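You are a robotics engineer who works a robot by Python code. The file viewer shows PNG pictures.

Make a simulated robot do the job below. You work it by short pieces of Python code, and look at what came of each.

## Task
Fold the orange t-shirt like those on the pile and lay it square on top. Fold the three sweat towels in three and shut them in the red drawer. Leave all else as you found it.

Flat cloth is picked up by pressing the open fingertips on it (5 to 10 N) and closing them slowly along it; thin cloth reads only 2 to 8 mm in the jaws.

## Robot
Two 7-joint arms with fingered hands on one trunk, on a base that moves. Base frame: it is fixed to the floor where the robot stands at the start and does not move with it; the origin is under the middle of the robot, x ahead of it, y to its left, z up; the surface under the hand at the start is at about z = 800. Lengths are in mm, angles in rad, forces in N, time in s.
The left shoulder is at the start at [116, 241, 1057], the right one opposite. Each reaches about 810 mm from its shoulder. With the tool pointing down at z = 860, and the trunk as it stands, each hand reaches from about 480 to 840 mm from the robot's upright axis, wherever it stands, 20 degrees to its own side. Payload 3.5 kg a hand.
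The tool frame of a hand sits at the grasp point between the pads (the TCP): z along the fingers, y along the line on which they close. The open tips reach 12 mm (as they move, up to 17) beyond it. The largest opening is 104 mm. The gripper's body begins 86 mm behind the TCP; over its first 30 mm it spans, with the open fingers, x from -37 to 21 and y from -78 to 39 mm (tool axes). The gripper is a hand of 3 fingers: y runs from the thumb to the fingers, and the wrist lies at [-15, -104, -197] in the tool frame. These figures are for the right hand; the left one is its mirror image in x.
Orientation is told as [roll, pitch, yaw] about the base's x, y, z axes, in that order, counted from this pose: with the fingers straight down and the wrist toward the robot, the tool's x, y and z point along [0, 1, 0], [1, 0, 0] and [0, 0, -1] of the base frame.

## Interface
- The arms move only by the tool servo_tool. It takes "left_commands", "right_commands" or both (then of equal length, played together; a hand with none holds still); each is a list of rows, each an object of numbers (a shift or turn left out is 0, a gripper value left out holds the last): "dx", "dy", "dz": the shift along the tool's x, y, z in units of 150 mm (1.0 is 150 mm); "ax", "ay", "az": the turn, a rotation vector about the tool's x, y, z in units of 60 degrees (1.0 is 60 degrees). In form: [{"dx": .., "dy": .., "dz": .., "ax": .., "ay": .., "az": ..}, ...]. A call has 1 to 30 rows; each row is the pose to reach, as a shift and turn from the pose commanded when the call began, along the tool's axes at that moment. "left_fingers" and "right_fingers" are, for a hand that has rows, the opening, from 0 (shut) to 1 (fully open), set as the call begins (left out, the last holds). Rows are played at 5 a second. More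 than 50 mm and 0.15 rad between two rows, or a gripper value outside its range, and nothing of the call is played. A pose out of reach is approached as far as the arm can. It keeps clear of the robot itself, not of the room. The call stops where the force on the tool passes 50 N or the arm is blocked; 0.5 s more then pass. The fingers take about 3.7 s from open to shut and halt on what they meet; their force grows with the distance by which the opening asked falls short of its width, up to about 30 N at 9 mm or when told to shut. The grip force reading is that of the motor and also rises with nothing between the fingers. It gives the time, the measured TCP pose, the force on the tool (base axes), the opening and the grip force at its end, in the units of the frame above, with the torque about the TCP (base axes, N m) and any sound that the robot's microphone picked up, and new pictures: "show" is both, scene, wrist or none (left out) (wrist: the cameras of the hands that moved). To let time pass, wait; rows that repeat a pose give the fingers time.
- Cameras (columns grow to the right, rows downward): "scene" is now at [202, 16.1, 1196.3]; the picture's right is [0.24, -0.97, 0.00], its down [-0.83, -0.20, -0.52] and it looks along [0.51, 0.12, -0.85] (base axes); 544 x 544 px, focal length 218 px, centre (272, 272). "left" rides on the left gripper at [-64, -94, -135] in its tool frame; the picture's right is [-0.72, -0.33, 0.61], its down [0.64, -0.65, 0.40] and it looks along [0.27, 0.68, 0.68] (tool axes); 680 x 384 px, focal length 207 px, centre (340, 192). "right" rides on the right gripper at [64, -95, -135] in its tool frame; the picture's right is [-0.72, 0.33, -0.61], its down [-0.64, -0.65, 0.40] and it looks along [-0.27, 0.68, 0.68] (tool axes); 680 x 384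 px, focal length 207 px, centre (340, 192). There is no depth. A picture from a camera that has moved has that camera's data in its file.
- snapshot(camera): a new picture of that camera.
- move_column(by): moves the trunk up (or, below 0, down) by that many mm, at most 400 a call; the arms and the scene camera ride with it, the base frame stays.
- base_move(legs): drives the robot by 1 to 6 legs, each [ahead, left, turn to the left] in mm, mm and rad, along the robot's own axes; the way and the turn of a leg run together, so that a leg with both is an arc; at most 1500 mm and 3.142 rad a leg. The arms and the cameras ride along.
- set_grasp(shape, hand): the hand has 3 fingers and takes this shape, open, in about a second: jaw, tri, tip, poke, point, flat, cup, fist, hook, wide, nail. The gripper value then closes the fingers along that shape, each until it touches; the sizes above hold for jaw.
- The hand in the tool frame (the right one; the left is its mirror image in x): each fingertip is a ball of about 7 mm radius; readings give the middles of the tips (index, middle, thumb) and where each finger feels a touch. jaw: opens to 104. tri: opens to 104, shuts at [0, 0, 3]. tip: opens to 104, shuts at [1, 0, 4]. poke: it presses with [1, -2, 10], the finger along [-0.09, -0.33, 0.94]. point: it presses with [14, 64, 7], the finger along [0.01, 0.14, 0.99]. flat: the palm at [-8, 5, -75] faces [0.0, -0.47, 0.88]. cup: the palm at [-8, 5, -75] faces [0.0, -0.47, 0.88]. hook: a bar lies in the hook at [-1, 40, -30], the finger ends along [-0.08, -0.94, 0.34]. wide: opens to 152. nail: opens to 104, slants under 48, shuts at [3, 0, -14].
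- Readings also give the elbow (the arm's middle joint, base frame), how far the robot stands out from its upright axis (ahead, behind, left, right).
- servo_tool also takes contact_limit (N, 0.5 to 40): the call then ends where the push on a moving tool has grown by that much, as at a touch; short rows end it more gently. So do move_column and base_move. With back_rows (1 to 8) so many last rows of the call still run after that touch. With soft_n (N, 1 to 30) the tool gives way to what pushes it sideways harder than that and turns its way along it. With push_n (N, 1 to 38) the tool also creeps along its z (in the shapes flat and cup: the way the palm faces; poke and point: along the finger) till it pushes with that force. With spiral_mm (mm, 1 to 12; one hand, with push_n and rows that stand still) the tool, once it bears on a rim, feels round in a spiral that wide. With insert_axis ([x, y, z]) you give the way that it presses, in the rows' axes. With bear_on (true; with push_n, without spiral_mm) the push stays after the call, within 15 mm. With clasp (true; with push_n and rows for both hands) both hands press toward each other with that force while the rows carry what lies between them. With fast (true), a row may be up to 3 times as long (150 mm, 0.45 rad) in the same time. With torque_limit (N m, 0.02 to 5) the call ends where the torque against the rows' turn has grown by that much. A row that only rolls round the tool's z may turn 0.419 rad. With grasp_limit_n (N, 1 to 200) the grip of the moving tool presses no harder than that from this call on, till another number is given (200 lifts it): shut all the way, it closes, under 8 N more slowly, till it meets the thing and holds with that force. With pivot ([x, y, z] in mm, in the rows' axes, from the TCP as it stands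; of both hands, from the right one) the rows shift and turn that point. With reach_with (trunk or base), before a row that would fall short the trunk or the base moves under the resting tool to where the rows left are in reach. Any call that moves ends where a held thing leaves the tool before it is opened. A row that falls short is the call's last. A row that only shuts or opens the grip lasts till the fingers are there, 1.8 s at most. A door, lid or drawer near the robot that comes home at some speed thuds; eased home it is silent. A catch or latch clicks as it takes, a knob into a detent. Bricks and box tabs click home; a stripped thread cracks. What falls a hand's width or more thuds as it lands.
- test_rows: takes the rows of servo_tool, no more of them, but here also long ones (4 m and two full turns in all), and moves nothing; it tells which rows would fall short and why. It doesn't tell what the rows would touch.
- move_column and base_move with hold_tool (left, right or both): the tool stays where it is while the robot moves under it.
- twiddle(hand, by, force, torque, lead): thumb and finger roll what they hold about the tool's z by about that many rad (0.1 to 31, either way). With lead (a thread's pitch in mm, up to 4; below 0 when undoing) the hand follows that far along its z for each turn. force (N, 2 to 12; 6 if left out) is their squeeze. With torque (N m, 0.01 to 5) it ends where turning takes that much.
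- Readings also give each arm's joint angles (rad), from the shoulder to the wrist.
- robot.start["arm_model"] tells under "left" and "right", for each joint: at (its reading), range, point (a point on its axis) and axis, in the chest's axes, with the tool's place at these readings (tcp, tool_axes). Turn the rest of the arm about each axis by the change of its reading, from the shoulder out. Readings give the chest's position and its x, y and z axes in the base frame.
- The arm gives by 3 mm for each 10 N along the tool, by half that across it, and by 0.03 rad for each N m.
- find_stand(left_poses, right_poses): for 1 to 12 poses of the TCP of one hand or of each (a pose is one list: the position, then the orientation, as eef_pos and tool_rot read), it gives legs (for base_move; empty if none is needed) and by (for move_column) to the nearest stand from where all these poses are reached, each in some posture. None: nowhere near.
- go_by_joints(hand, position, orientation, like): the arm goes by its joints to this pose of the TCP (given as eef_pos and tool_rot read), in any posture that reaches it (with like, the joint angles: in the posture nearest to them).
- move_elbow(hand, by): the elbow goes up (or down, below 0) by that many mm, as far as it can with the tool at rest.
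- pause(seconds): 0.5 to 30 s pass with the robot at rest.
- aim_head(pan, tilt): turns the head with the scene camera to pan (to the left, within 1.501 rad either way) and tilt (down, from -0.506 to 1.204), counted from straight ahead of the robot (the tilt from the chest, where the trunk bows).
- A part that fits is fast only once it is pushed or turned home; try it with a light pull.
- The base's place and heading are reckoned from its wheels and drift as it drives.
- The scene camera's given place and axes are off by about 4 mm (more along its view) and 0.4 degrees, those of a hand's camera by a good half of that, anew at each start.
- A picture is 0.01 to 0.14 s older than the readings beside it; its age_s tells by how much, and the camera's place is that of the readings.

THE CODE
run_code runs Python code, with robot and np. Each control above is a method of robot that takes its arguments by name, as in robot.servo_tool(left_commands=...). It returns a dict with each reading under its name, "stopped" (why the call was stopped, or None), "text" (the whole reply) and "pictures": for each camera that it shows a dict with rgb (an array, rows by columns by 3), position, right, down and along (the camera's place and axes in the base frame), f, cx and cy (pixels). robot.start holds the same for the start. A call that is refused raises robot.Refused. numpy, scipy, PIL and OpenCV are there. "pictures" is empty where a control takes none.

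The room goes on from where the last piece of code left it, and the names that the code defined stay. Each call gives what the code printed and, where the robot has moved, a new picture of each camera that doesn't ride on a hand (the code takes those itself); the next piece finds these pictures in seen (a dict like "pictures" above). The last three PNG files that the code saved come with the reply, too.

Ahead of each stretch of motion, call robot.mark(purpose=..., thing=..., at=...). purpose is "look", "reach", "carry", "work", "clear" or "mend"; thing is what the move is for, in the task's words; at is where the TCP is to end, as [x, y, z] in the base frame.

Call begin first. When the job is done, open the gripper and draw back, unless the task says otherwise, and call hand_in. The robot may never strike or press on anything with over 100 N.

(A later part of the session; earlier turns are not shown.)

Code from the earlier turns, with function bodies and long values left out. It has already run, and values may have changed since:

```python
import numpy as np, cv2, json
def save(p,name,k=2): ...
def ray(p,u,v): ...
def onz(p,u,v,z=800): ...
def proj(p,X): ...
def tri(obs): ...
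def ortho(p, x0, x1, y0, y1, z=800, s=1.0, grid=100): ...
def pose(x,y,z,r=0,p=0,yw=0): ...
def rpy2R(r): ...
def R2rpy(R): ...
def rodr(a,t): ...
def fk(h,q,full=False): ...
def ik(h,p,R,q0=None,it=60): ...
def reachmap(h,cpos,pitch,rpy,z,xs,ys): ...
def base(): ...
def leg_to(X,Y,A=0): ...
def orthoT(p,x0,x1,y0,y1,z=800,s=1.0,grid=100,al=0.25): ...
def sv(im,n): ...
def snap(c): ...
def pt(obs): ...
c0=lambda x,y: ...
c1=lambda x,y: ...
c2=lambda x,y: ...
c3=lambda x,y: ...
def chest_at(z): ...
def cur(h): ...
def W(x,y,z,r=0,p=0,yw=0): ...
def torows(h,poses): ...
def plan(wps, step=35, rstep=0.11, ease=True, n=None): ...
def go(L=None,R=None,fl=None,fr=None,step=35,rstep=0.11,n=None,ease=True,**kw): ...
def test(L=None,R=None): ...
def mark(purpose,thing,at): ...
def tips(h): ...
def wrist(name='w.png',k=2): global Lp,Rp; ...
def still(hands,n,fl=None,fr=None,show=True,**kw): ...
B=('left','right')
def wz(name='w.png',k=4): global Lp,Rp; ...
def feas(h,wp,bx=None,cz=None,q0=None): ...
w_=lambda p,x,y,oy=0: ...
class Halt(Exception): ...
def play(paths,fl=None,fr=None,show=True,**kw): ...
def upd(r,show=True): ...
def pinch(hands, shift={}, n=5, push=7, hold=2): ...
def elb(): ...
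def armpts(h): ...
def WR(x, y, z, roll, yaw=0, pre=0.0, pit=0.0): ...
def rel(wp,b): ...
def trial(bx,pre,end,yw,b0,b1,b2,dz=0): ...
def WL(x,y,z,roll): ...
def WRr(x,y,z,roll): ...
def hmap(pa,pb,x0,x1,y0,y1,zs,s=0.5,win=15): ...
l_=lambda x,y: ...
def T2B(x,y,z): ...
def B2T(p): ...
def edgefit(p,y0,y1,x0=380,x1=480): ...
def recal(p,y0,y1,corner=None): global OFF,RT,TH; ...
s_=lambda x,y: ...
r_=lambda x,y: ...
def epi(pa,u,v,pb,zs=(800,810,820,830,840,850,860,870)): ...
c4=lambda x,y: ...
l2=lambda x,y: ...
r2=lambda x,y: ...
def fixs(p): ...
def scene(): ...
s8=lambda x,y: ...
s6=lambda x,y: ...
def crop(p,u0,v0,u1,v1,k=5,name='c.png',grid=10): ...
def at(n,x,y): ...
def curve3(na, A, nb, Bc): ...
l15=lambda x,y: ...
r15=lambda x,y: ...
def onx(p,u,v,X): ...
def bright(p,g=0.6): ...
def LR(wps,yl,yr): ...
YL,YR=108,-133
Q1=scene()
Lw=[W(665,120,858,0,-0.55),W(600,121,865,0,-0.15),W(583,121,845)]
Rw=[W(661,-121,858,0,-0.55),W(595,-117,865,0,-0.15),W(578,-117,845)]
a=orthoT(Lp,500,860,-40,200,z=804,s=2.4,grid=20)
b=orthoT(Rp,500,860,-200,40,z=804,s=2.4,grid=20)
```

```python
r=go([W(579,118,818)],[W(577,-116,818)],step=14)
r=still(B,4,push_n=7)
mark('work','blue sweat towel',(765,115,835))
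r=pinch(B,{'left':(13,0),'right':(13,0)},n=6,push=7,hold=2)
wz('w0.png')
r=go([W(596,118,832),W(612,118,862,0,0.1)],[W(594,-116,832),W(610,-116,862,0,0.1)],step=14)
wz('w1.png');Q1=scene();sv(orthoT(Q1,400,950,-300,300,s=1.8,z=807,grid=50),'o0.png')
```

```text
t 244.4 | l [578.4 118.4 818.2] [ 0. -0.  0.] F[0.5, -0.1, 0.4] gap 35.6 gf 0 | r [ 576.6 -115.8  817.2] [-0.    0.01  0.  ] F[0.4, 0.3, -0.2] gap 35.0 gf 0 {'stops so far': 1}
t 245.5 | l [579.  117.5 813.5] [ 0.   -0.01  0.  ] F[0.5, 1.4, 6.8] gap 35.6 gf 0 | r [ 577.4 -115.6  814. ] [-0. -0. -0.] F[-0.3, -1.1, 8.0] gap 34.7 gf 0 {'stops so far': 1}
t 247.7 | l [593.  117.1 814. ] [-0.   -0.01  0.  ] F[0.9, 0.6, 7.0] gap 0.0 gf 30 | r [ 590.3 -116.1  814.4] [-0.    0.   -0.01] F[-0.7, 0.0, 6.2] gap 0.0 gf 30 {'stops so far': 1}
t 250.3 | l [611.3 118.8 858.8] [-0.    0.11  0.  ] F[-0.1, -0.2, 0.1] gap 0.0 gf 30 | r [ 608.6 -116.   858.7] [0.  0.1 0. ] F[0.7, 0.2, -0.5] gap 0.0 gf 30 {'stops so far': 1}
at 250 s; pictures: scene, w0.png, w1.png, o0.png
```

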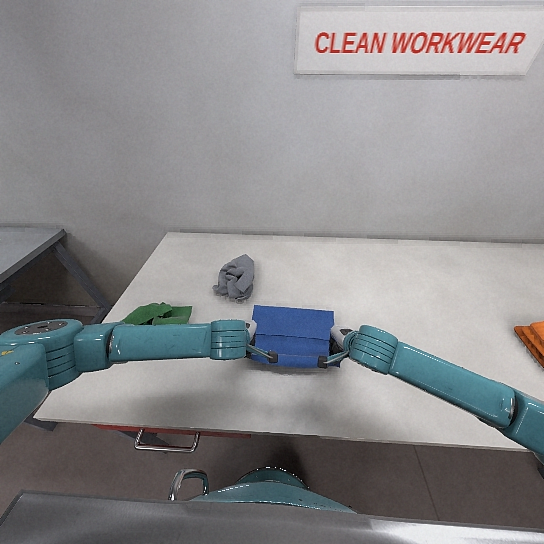

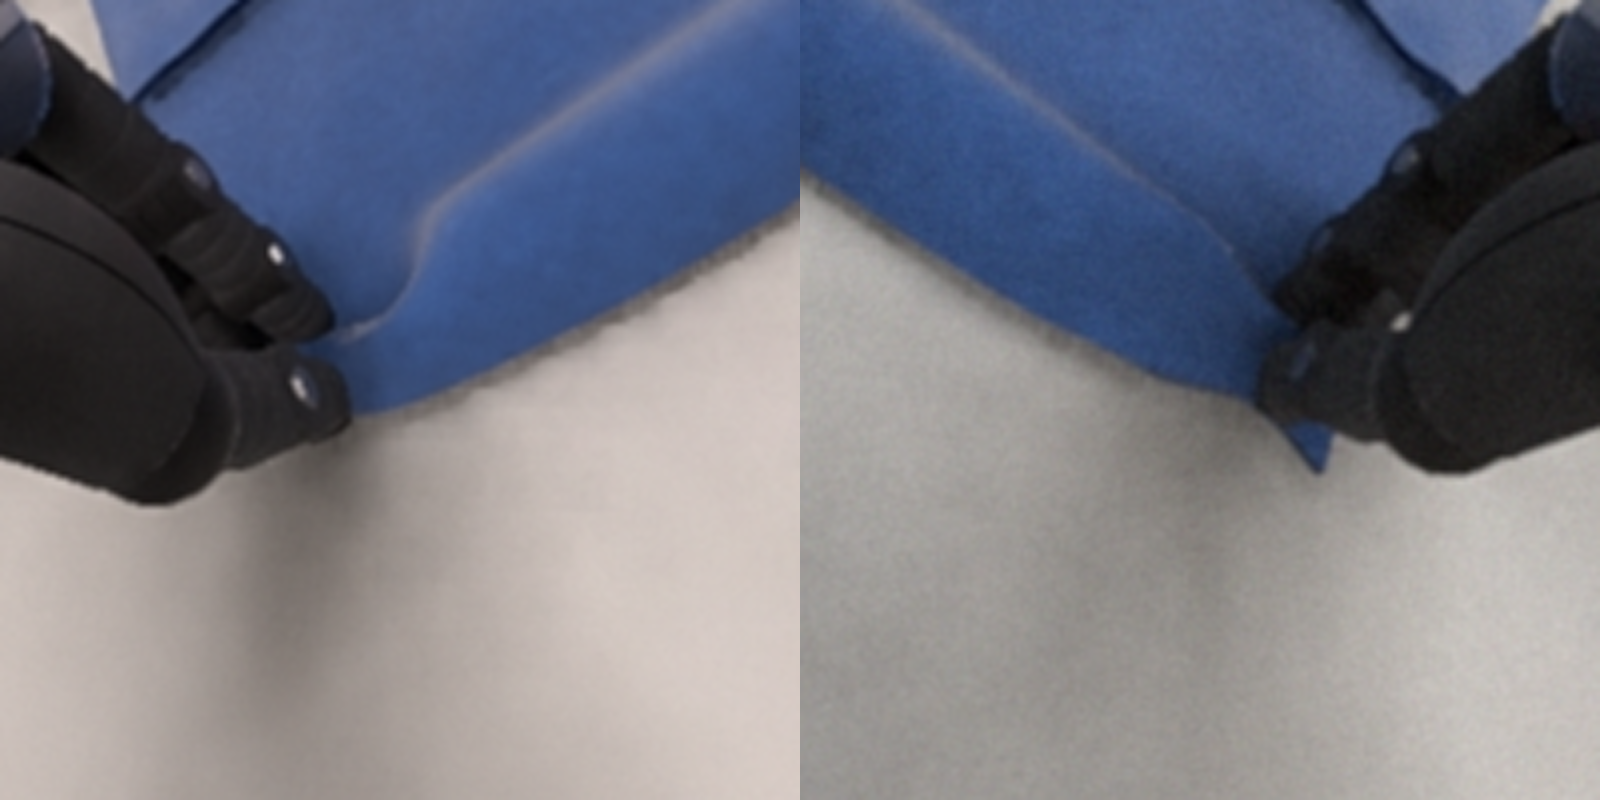

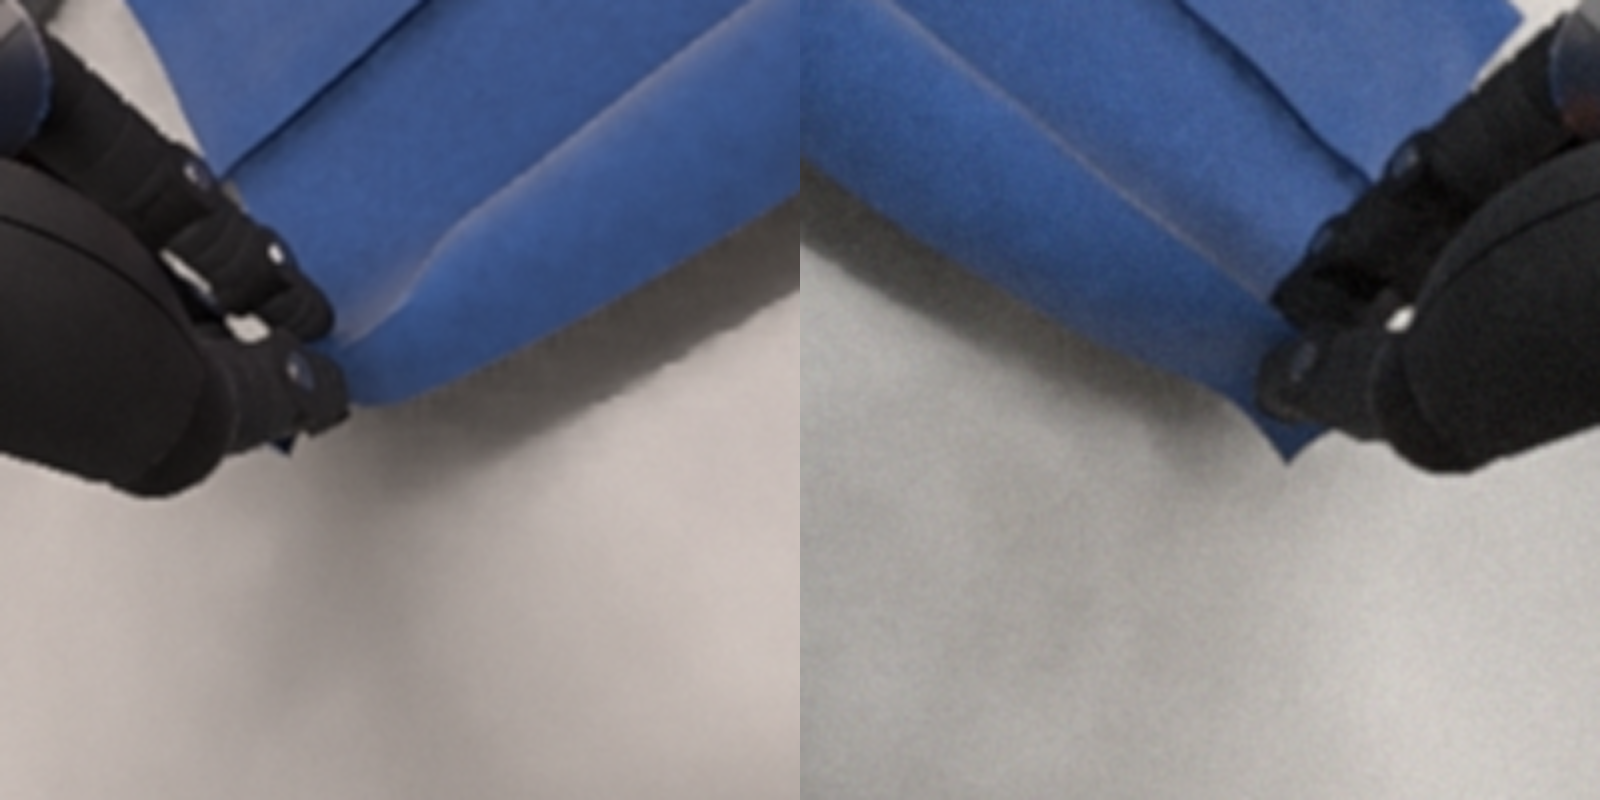

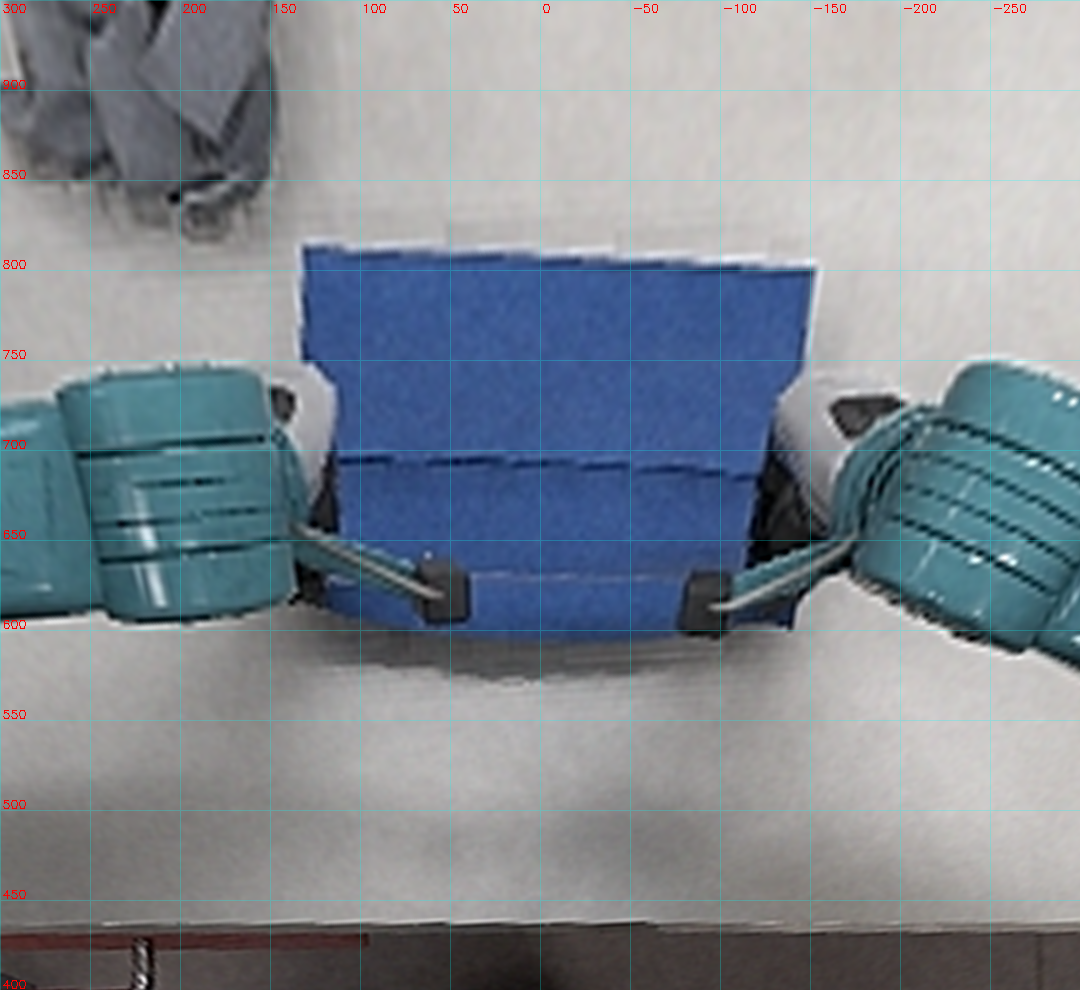

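```python
Lw=[W(640,116,884,0,0.18),W(680,114,893,0,0.25),W(722,111,878,0,0.32),W(753,109,836,0,0.35)]
Rw=[W(637,-118,884,0,0.18),W(676,-120,893,0,0.25),W(716,-123,878,0,0.32),W(746,-125,836,0,0.35)]
test(Lw,Rw)
r=go(Lw,Rw,step=20);elb()
wrist(k=1.5);Q1=scene();sv(orthoT(Q1,500,950,-250,250,s=2,z=810,grid=50),'o0.png')
```

```text
every row is in reach
left fingertips at the last pose, as now bent (base frame): [[724.0, -192.0, 830.0], [729.0, -173.0, 834.0], [714.0, -182.0, 836.0]]
right fingertips at the last pose, as now bent (base frame): [[635.0, -394.0, 831.0], [631.0, -406.0, 831.0], [620.0, -394.0, 836.0]]
t 252.9 | l [752.8 109.2 835.7] [ 0.    0.35 -0.  ] F[-0.1, -0.5, 2.0] gap 0.0 gf 30 | r [ 745.4 -125.4  835. ] [0.   0.35 0.  ] F[1.8, -0.2, -0.6] gap 0.0 gf 30 {'stops so far': 1}
left elbow [ 511.  290. 1133.] [1.152, 0.12, -1.395, 0.878, 0.89, -1.134, 0.834]
right elbow [ 478. -283. 1101.] [0.969, 0.363, -1.063, 1.115, 0.737, -1.236, 0.656]
at 253 s; pictures: scene, w.png, o0.png
```

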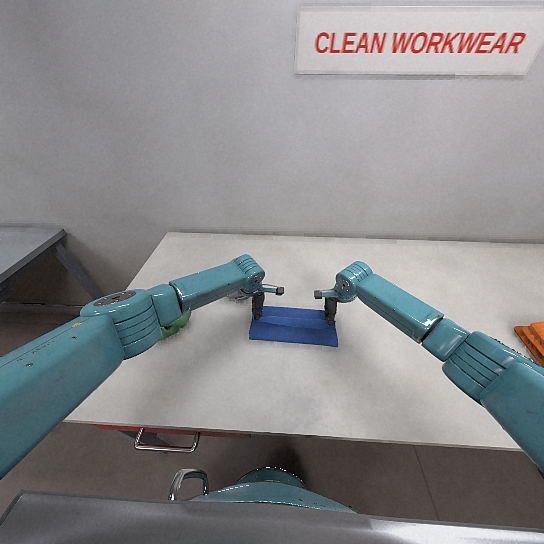

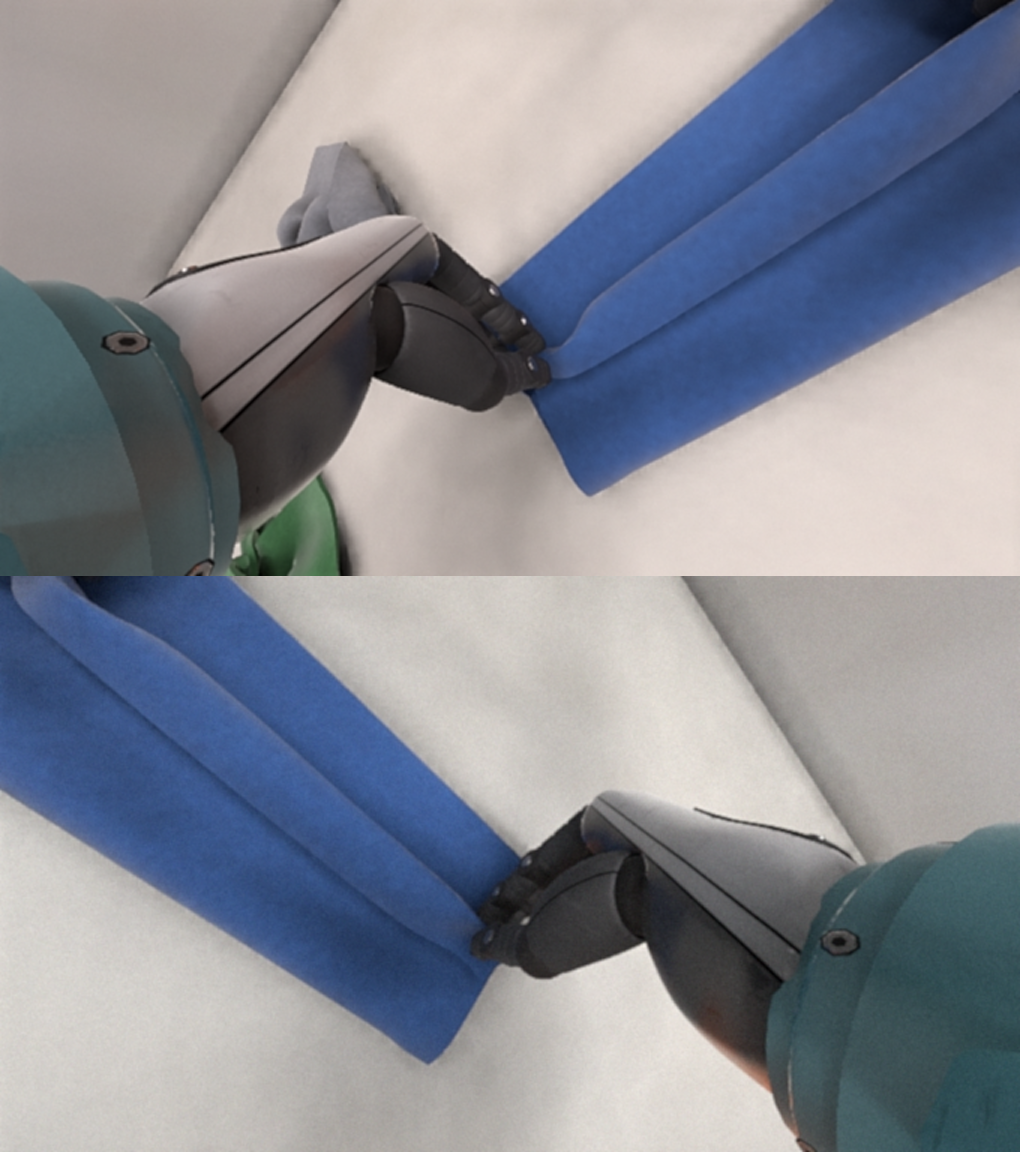

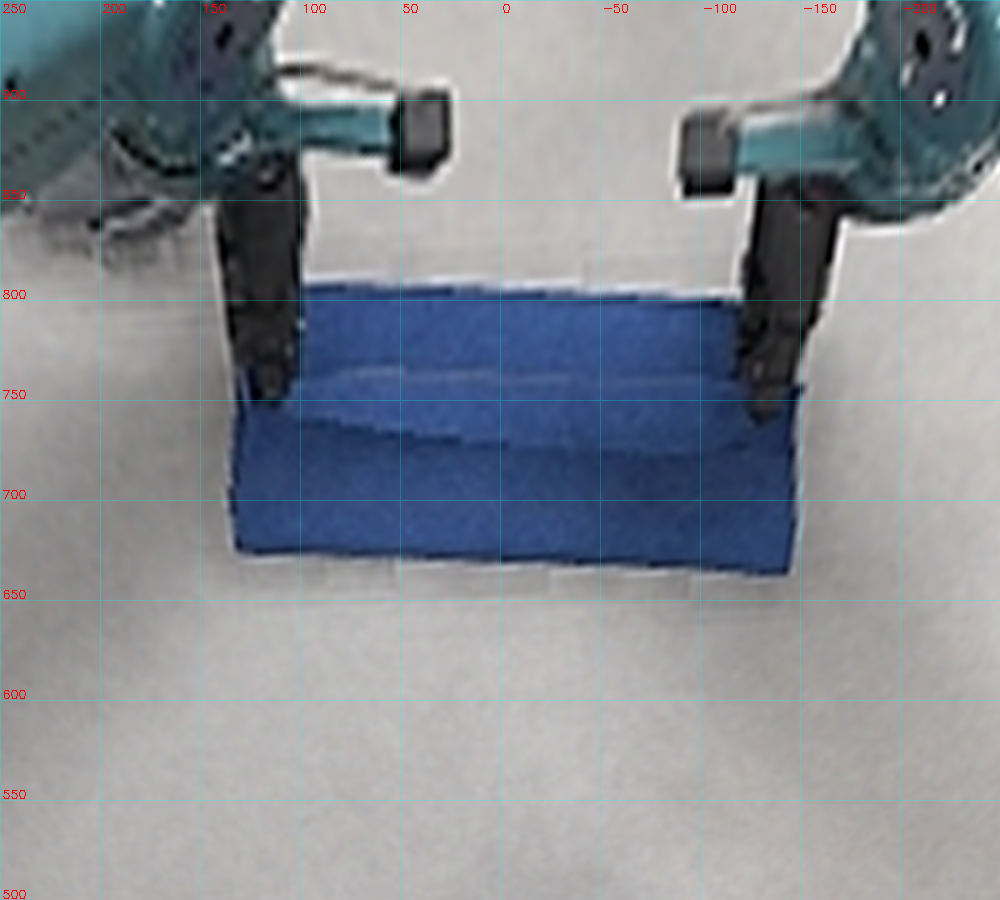

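```python
r=go([W(763,109,838,0,0.25)],[W(757,-125,838,0,0.25)],n=2,ease=False)
mark('clear','blue sweat towel',(762,109,838))
r=go([W(762,109,838,0,0.0)],[W(756,-125,838,0,0.0)],fl=0.45,fr=0.45,n=8,ease=False)
wrist(k=1.5);Q1=scene();sv(orthoT(Q1,500,950,-250,250,s=2,z=810,grid=50),'o0.png')
```

```text
t 253.8 | l [763.2 109.  837.9] [ 0.    0.25 -0.  ] F[-0.5, -0.1, 0.7] gap 0.0 gf 30 | r [ 757.5 -125.2  838.6] [0.   0.25 0.  ] F[0.6, 0.2, -1.2] gap 0.0 gf 30 {'stops so far': 1}
t 255.9 | l [762.  108.4 838.2] [ 0. -0.  0.] F[0.9, -0.3, 0.4] gap 47.4 gf 0 | r [ 755.8 -124.7  837.8] [-0.  0. -0.] F[0.2, 0.2, -0.4] gap 47.1 gf 0 {'stops so far': 1}
at 256 s; pictures: scene, w.png, o0.png
```

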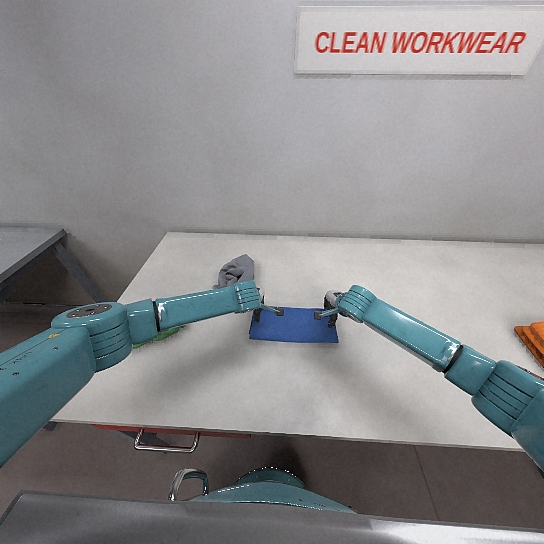

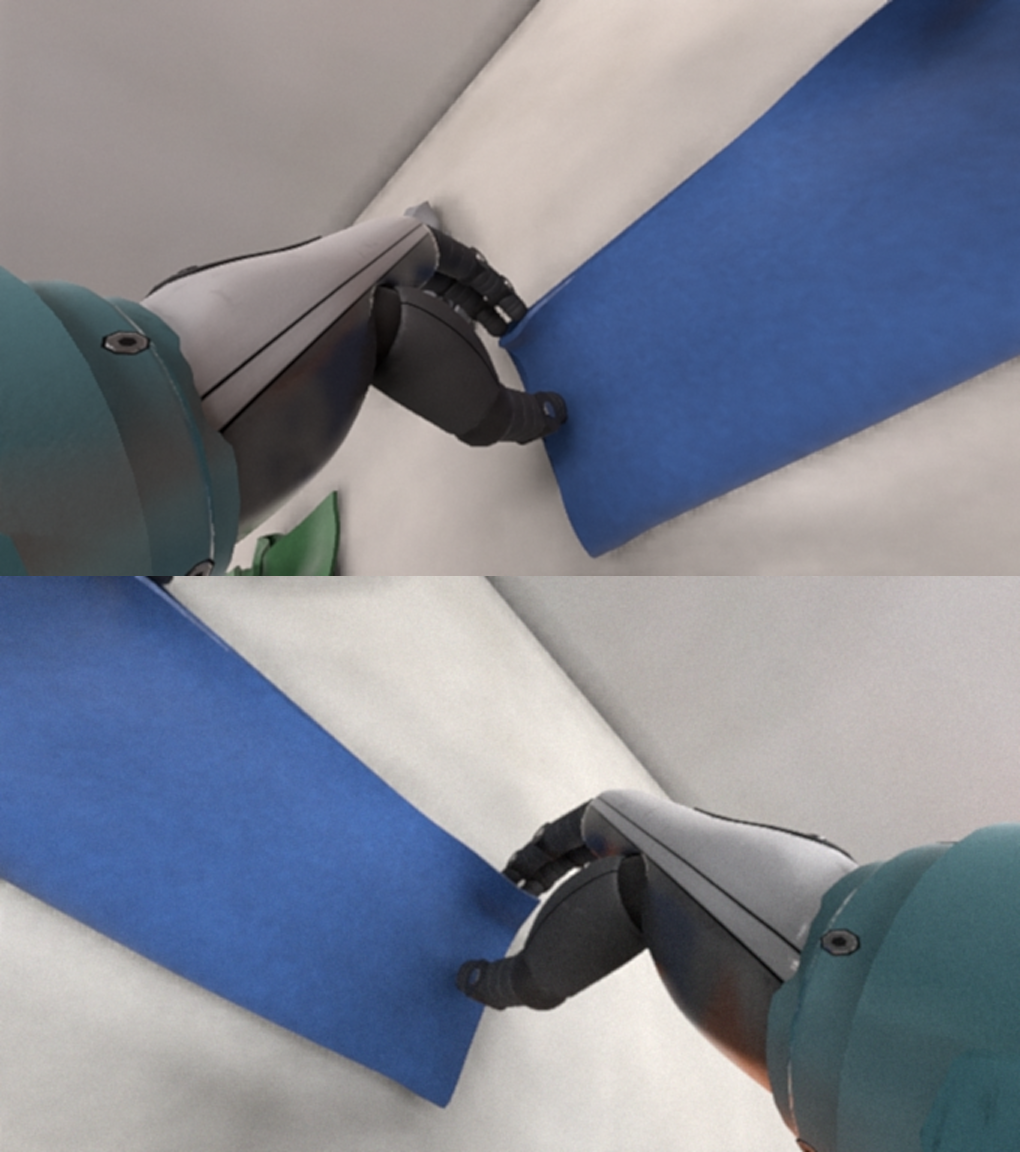

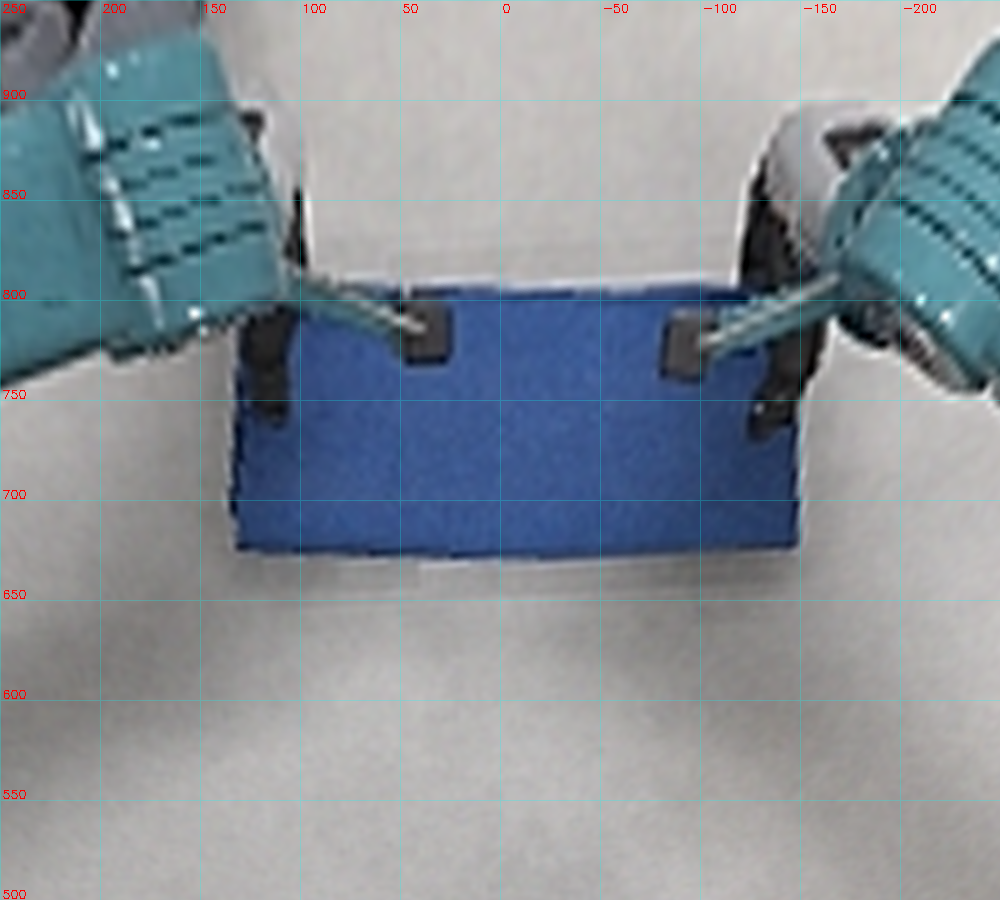

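```python
mark('clear','blue sweat towel',(720,230,980))
Lw=[W(787,112,840),W(790,135,885),W(720,260,985,0,0,-0.2)];Rw=[W(784,-128,840),W(788,-140,885),W(720,-190,985,0,0,0.2)]
test(Lw,Rw)
r=go(Lw,Rw,step=32);elb()
Q1=scene();sv(orthoT(Q1,500,950,-250,250,s=2,z=811,grid=50),'o0.png');wrist(k=1.5)
mark('reach','green sweat towel',(620,595,815))
r=upd(robot.base_move(legs=[leg_to(130,470,0)]));print(base())
Q2=scene();print(edgefit(Q2,0,640));wrist('w1.png',k=2)
```

```text
every row is in reach
left fingertips at the last pose, as now bent (base frame): [[774.0, -55.0, 981.0], [784.0, -40.0, 981.0], [725.0, -15.0, 982.0]]
right fingertips at the last pose, as now bent (base frame): [[614.0, -450.0, 982.0], [611.0, -466.0, 982.0], [552.0, -444.0, 983.0]]
t 258.6 | l [719.5 260.5 984.8] [-0.   0.  -0.2] F[0.5, -0.3, 0.3] gap 47.4 gf 0 | r [ 719.9 -190.2  985.1] [-0.    0.    0.19] F[0.4, 0.4, -0.3] gap 46.9 gf 0 {'stops so far': 1}
left elbow [ 436.  505. 1203.] [1.288, 0.923, -1.401, 1.881, 0.846, -1.066, 0.881]
right elbow [ 419. -416. 1150.] [0.963, 0.873, -0.974, 1.887, 0.773, -1.223, 0.7]
t 261.3 | l [657.1 693.6 984.9] [-0.   0.  -0.2] F[0.7, 0.0, 0.6] gap 47.4 gf 0 | r [657.7 243.2 985.2] [-0.    0.    0.19] F[0.5, 0.4, -0.2] gap 46.9 gf 0 {'stops so far': 1}
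[132.67073844 473.20256955   0.00175264]
(array([ -0.00513883, 441.82773633]), np.int64(396))
at 261 s; pictures: scene, o0.png, w.png, w1.png
```

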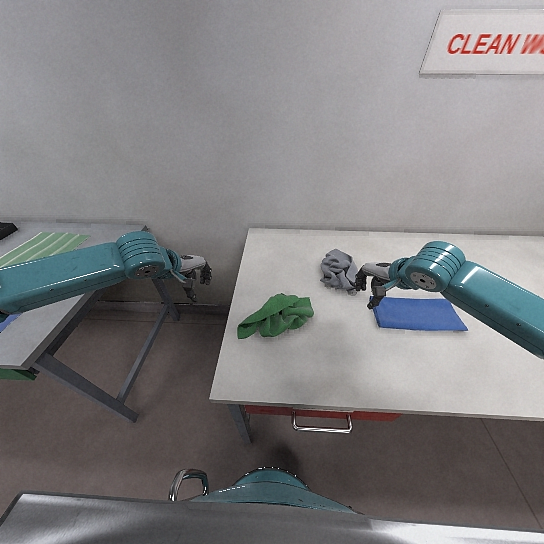

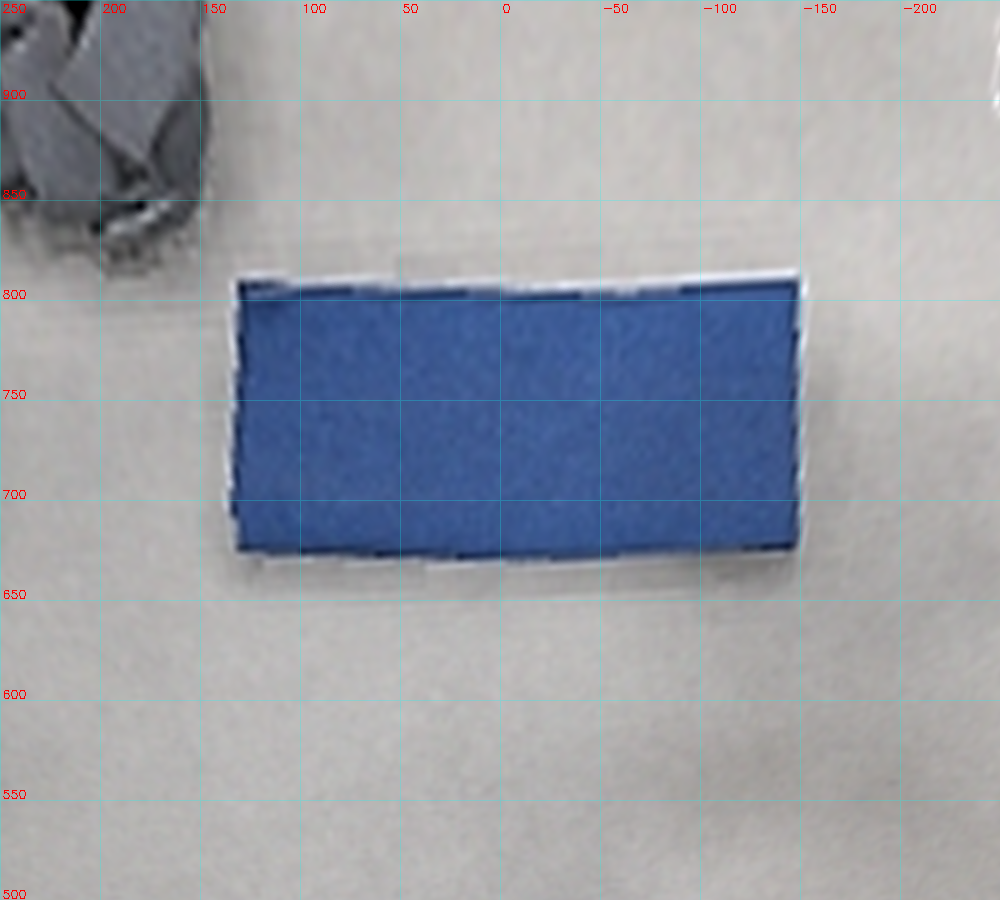

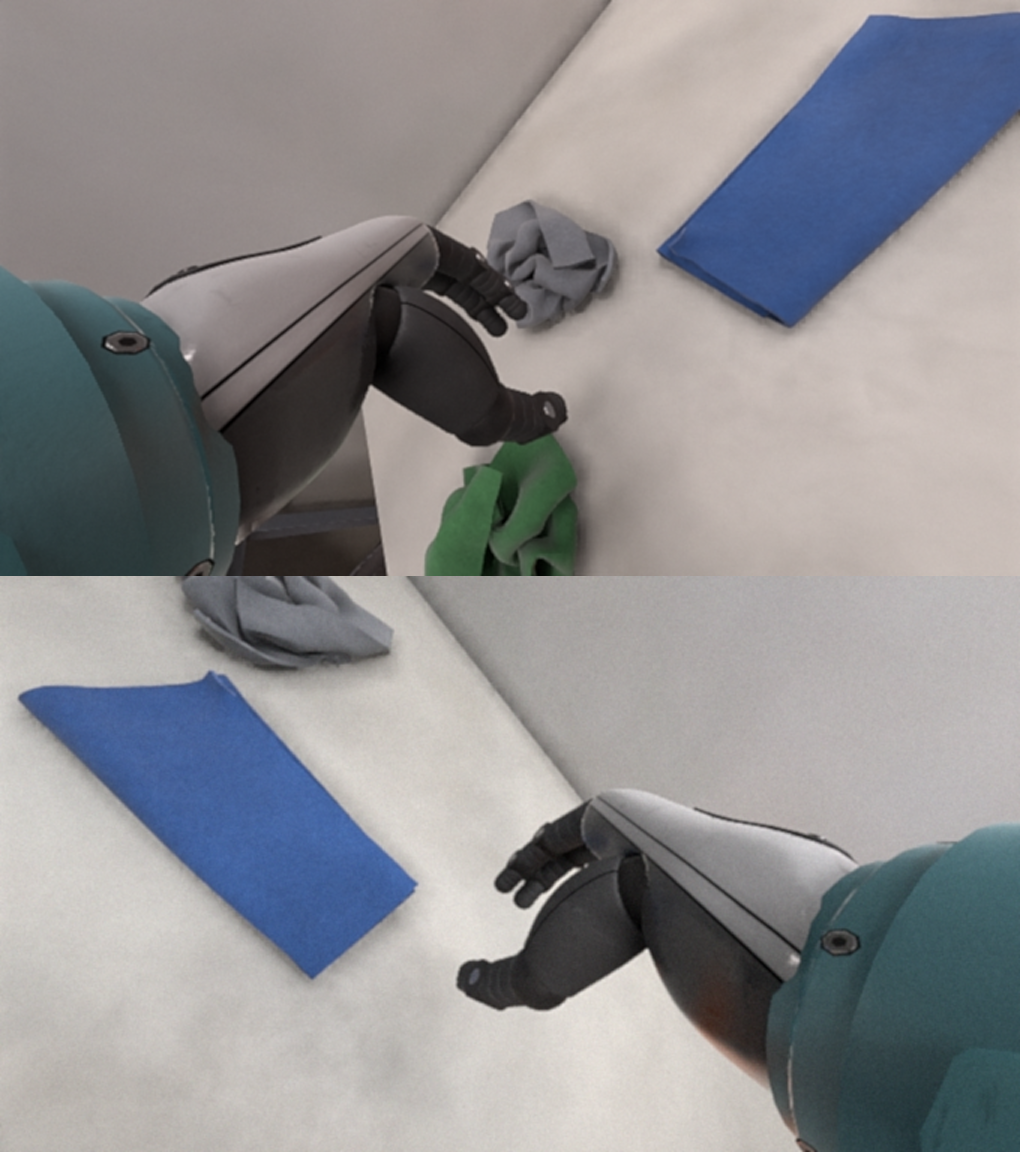

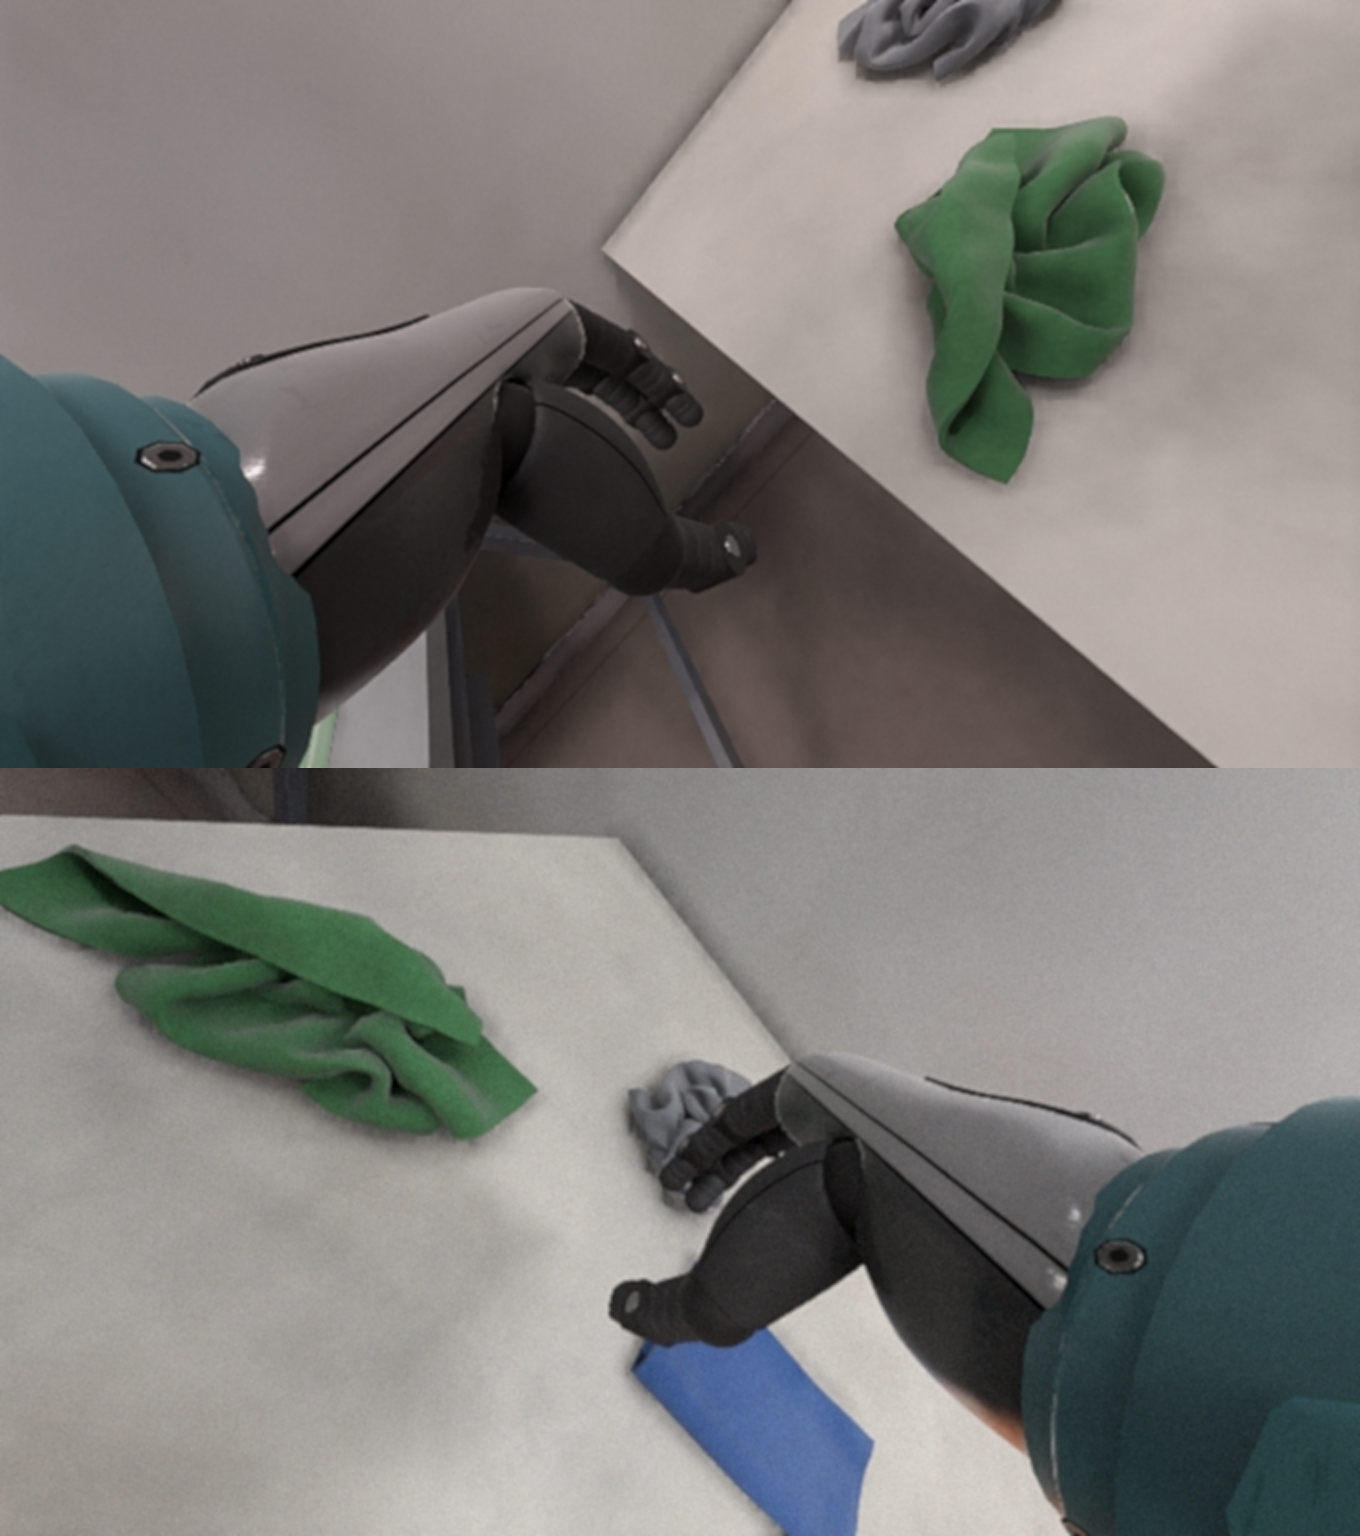

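```python
import inspect
print(base(), cur('left'), cur('right'))
Q=scene()
sv(orthoT(Q,400,1300,-300,800,z=805,s=1.0,grid=50),'o.png')
wrist('w.png',2)
```

```text
[132.67073844 473.20256955   0.00175264] (array([657.08222928, 693.57888015, 984.9       ]), array([[ 0.1979234 ,  0.98020799, -0.00431671],
       [ 0.98021545, -0.19793005, -0.00116871],
       [-0.00199998, -0.00399999, -0.99999   ]])) (array([657.72307676, 243.15148388, 985.2       ]), array([[-0.19156631,  0.98147869, -0.00138827],
       [ 0.98147509,  0.1915609 , -0.00332756],
       [-0.00299999, -0.002     , -0.9999935 ]]))
at 261 s; pictures: o.png, w.png
```

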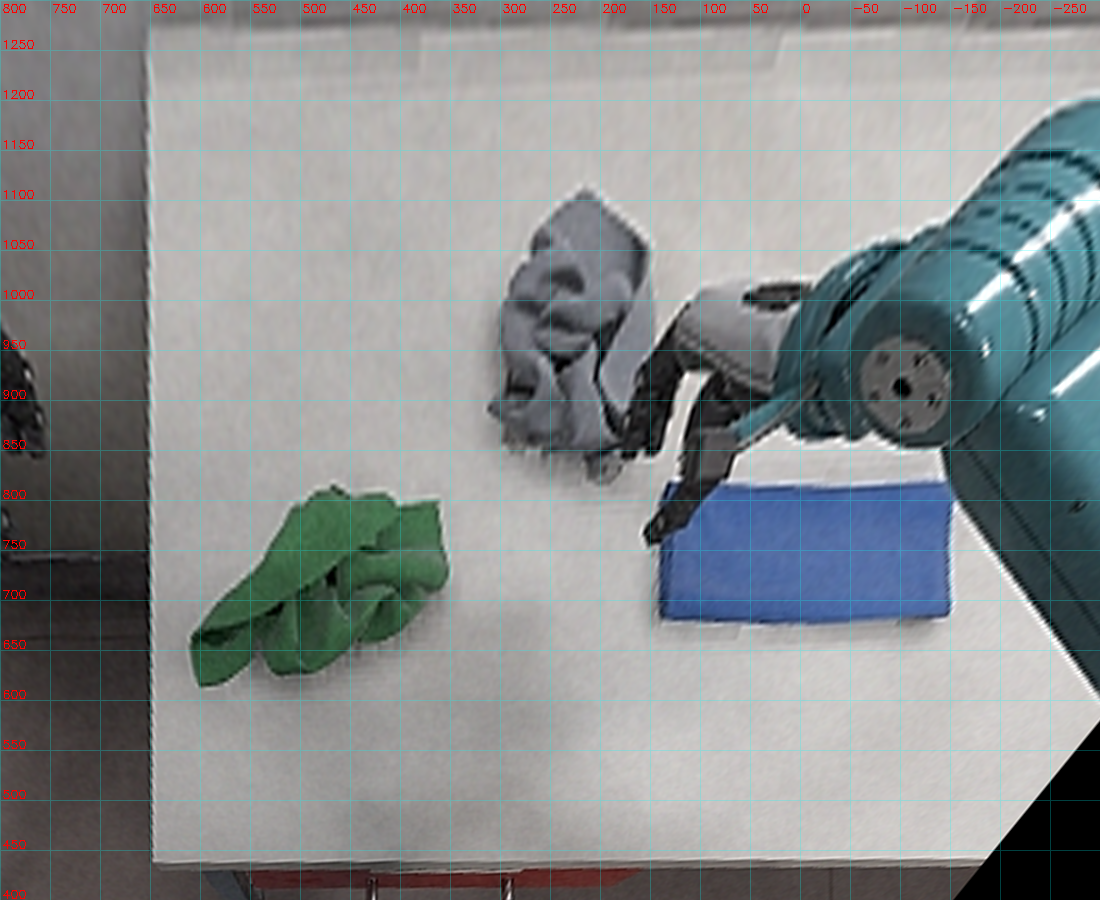

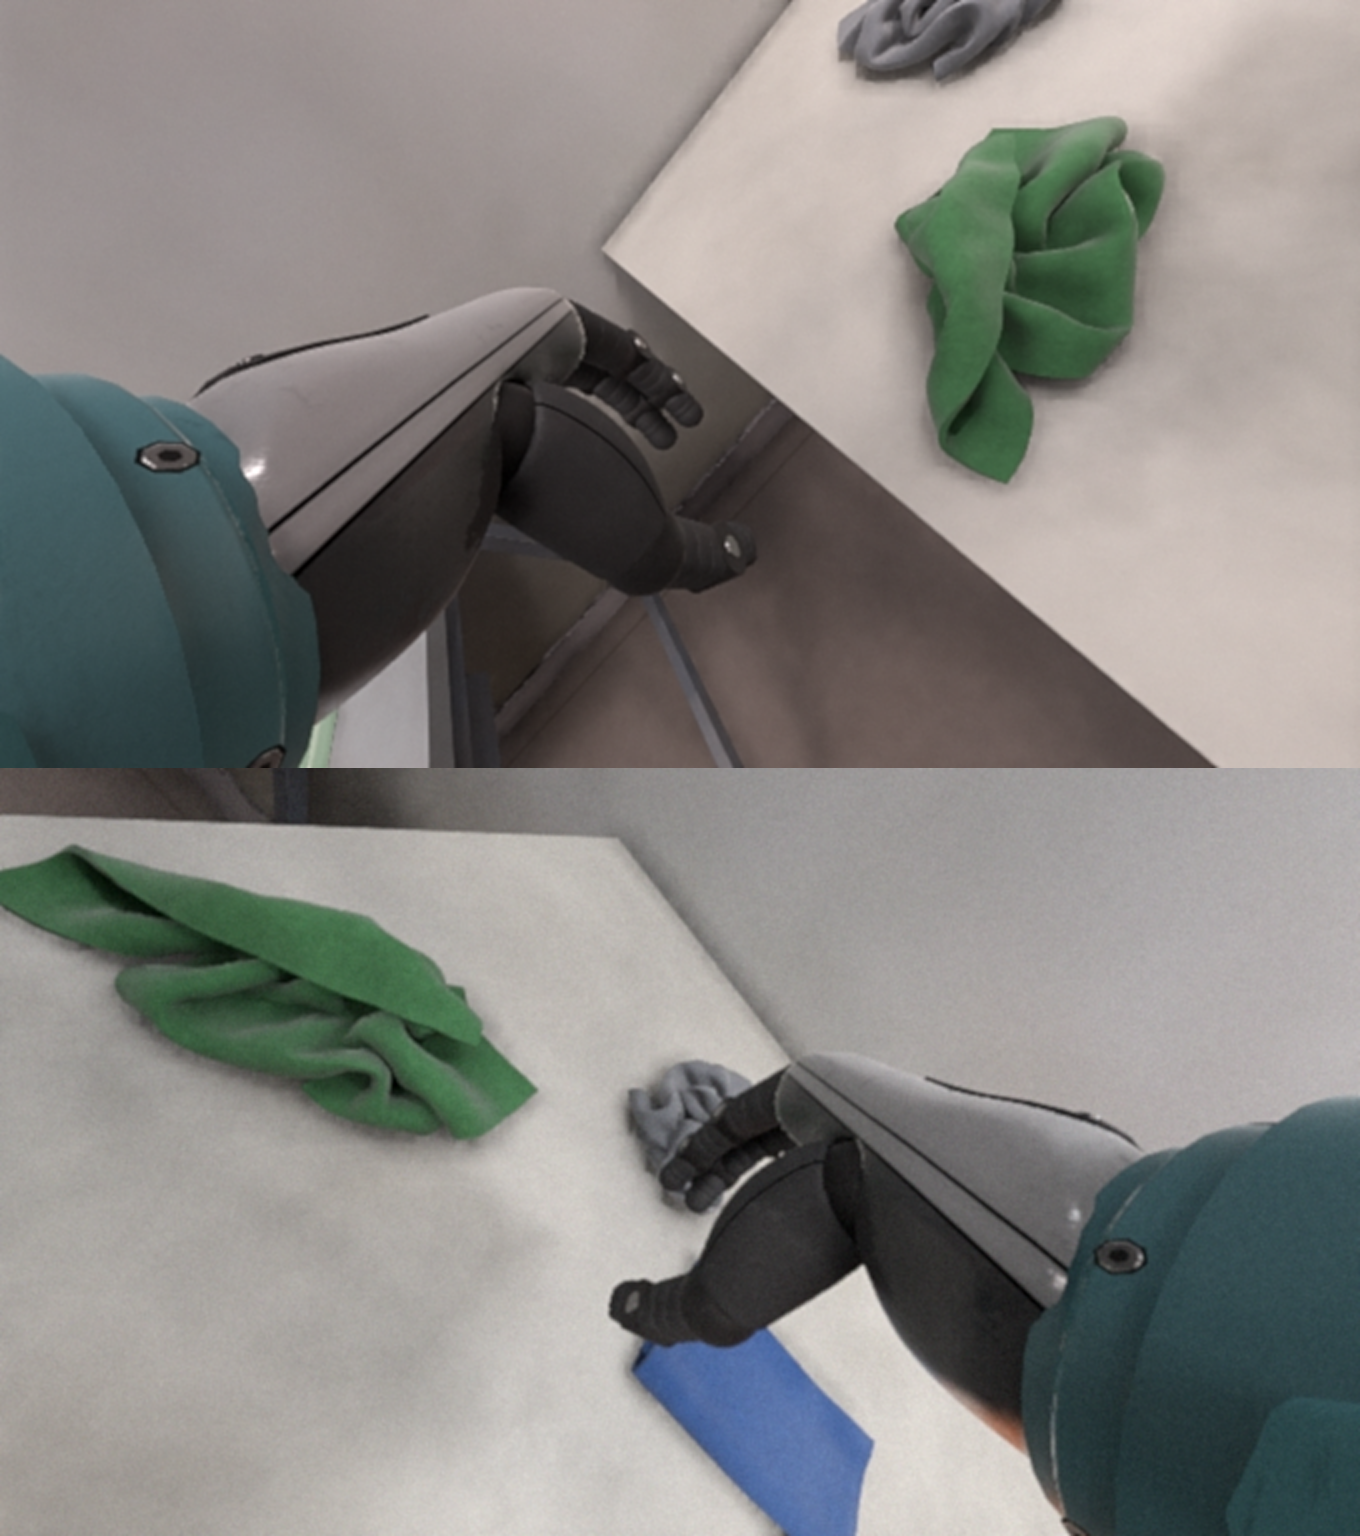

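```python
crop(Lp,435,45,595,255,k=6,name='c0.png')
crop(Rp,0,30,280,200,k=5,name='c1.png')
print(proj(Q,T2B(700,480,820)))
u,v=np.array(proj(Q,T2B(700,480,820))).ravel()[:2].astype(int)
crop(Q,u-70,v-60,u+70,v+50,k=8,name='c2.png')
```

```text
[277.10376683 315.28130466]
at 261 s; pictures: c0.png, c1.png, c2.png
```

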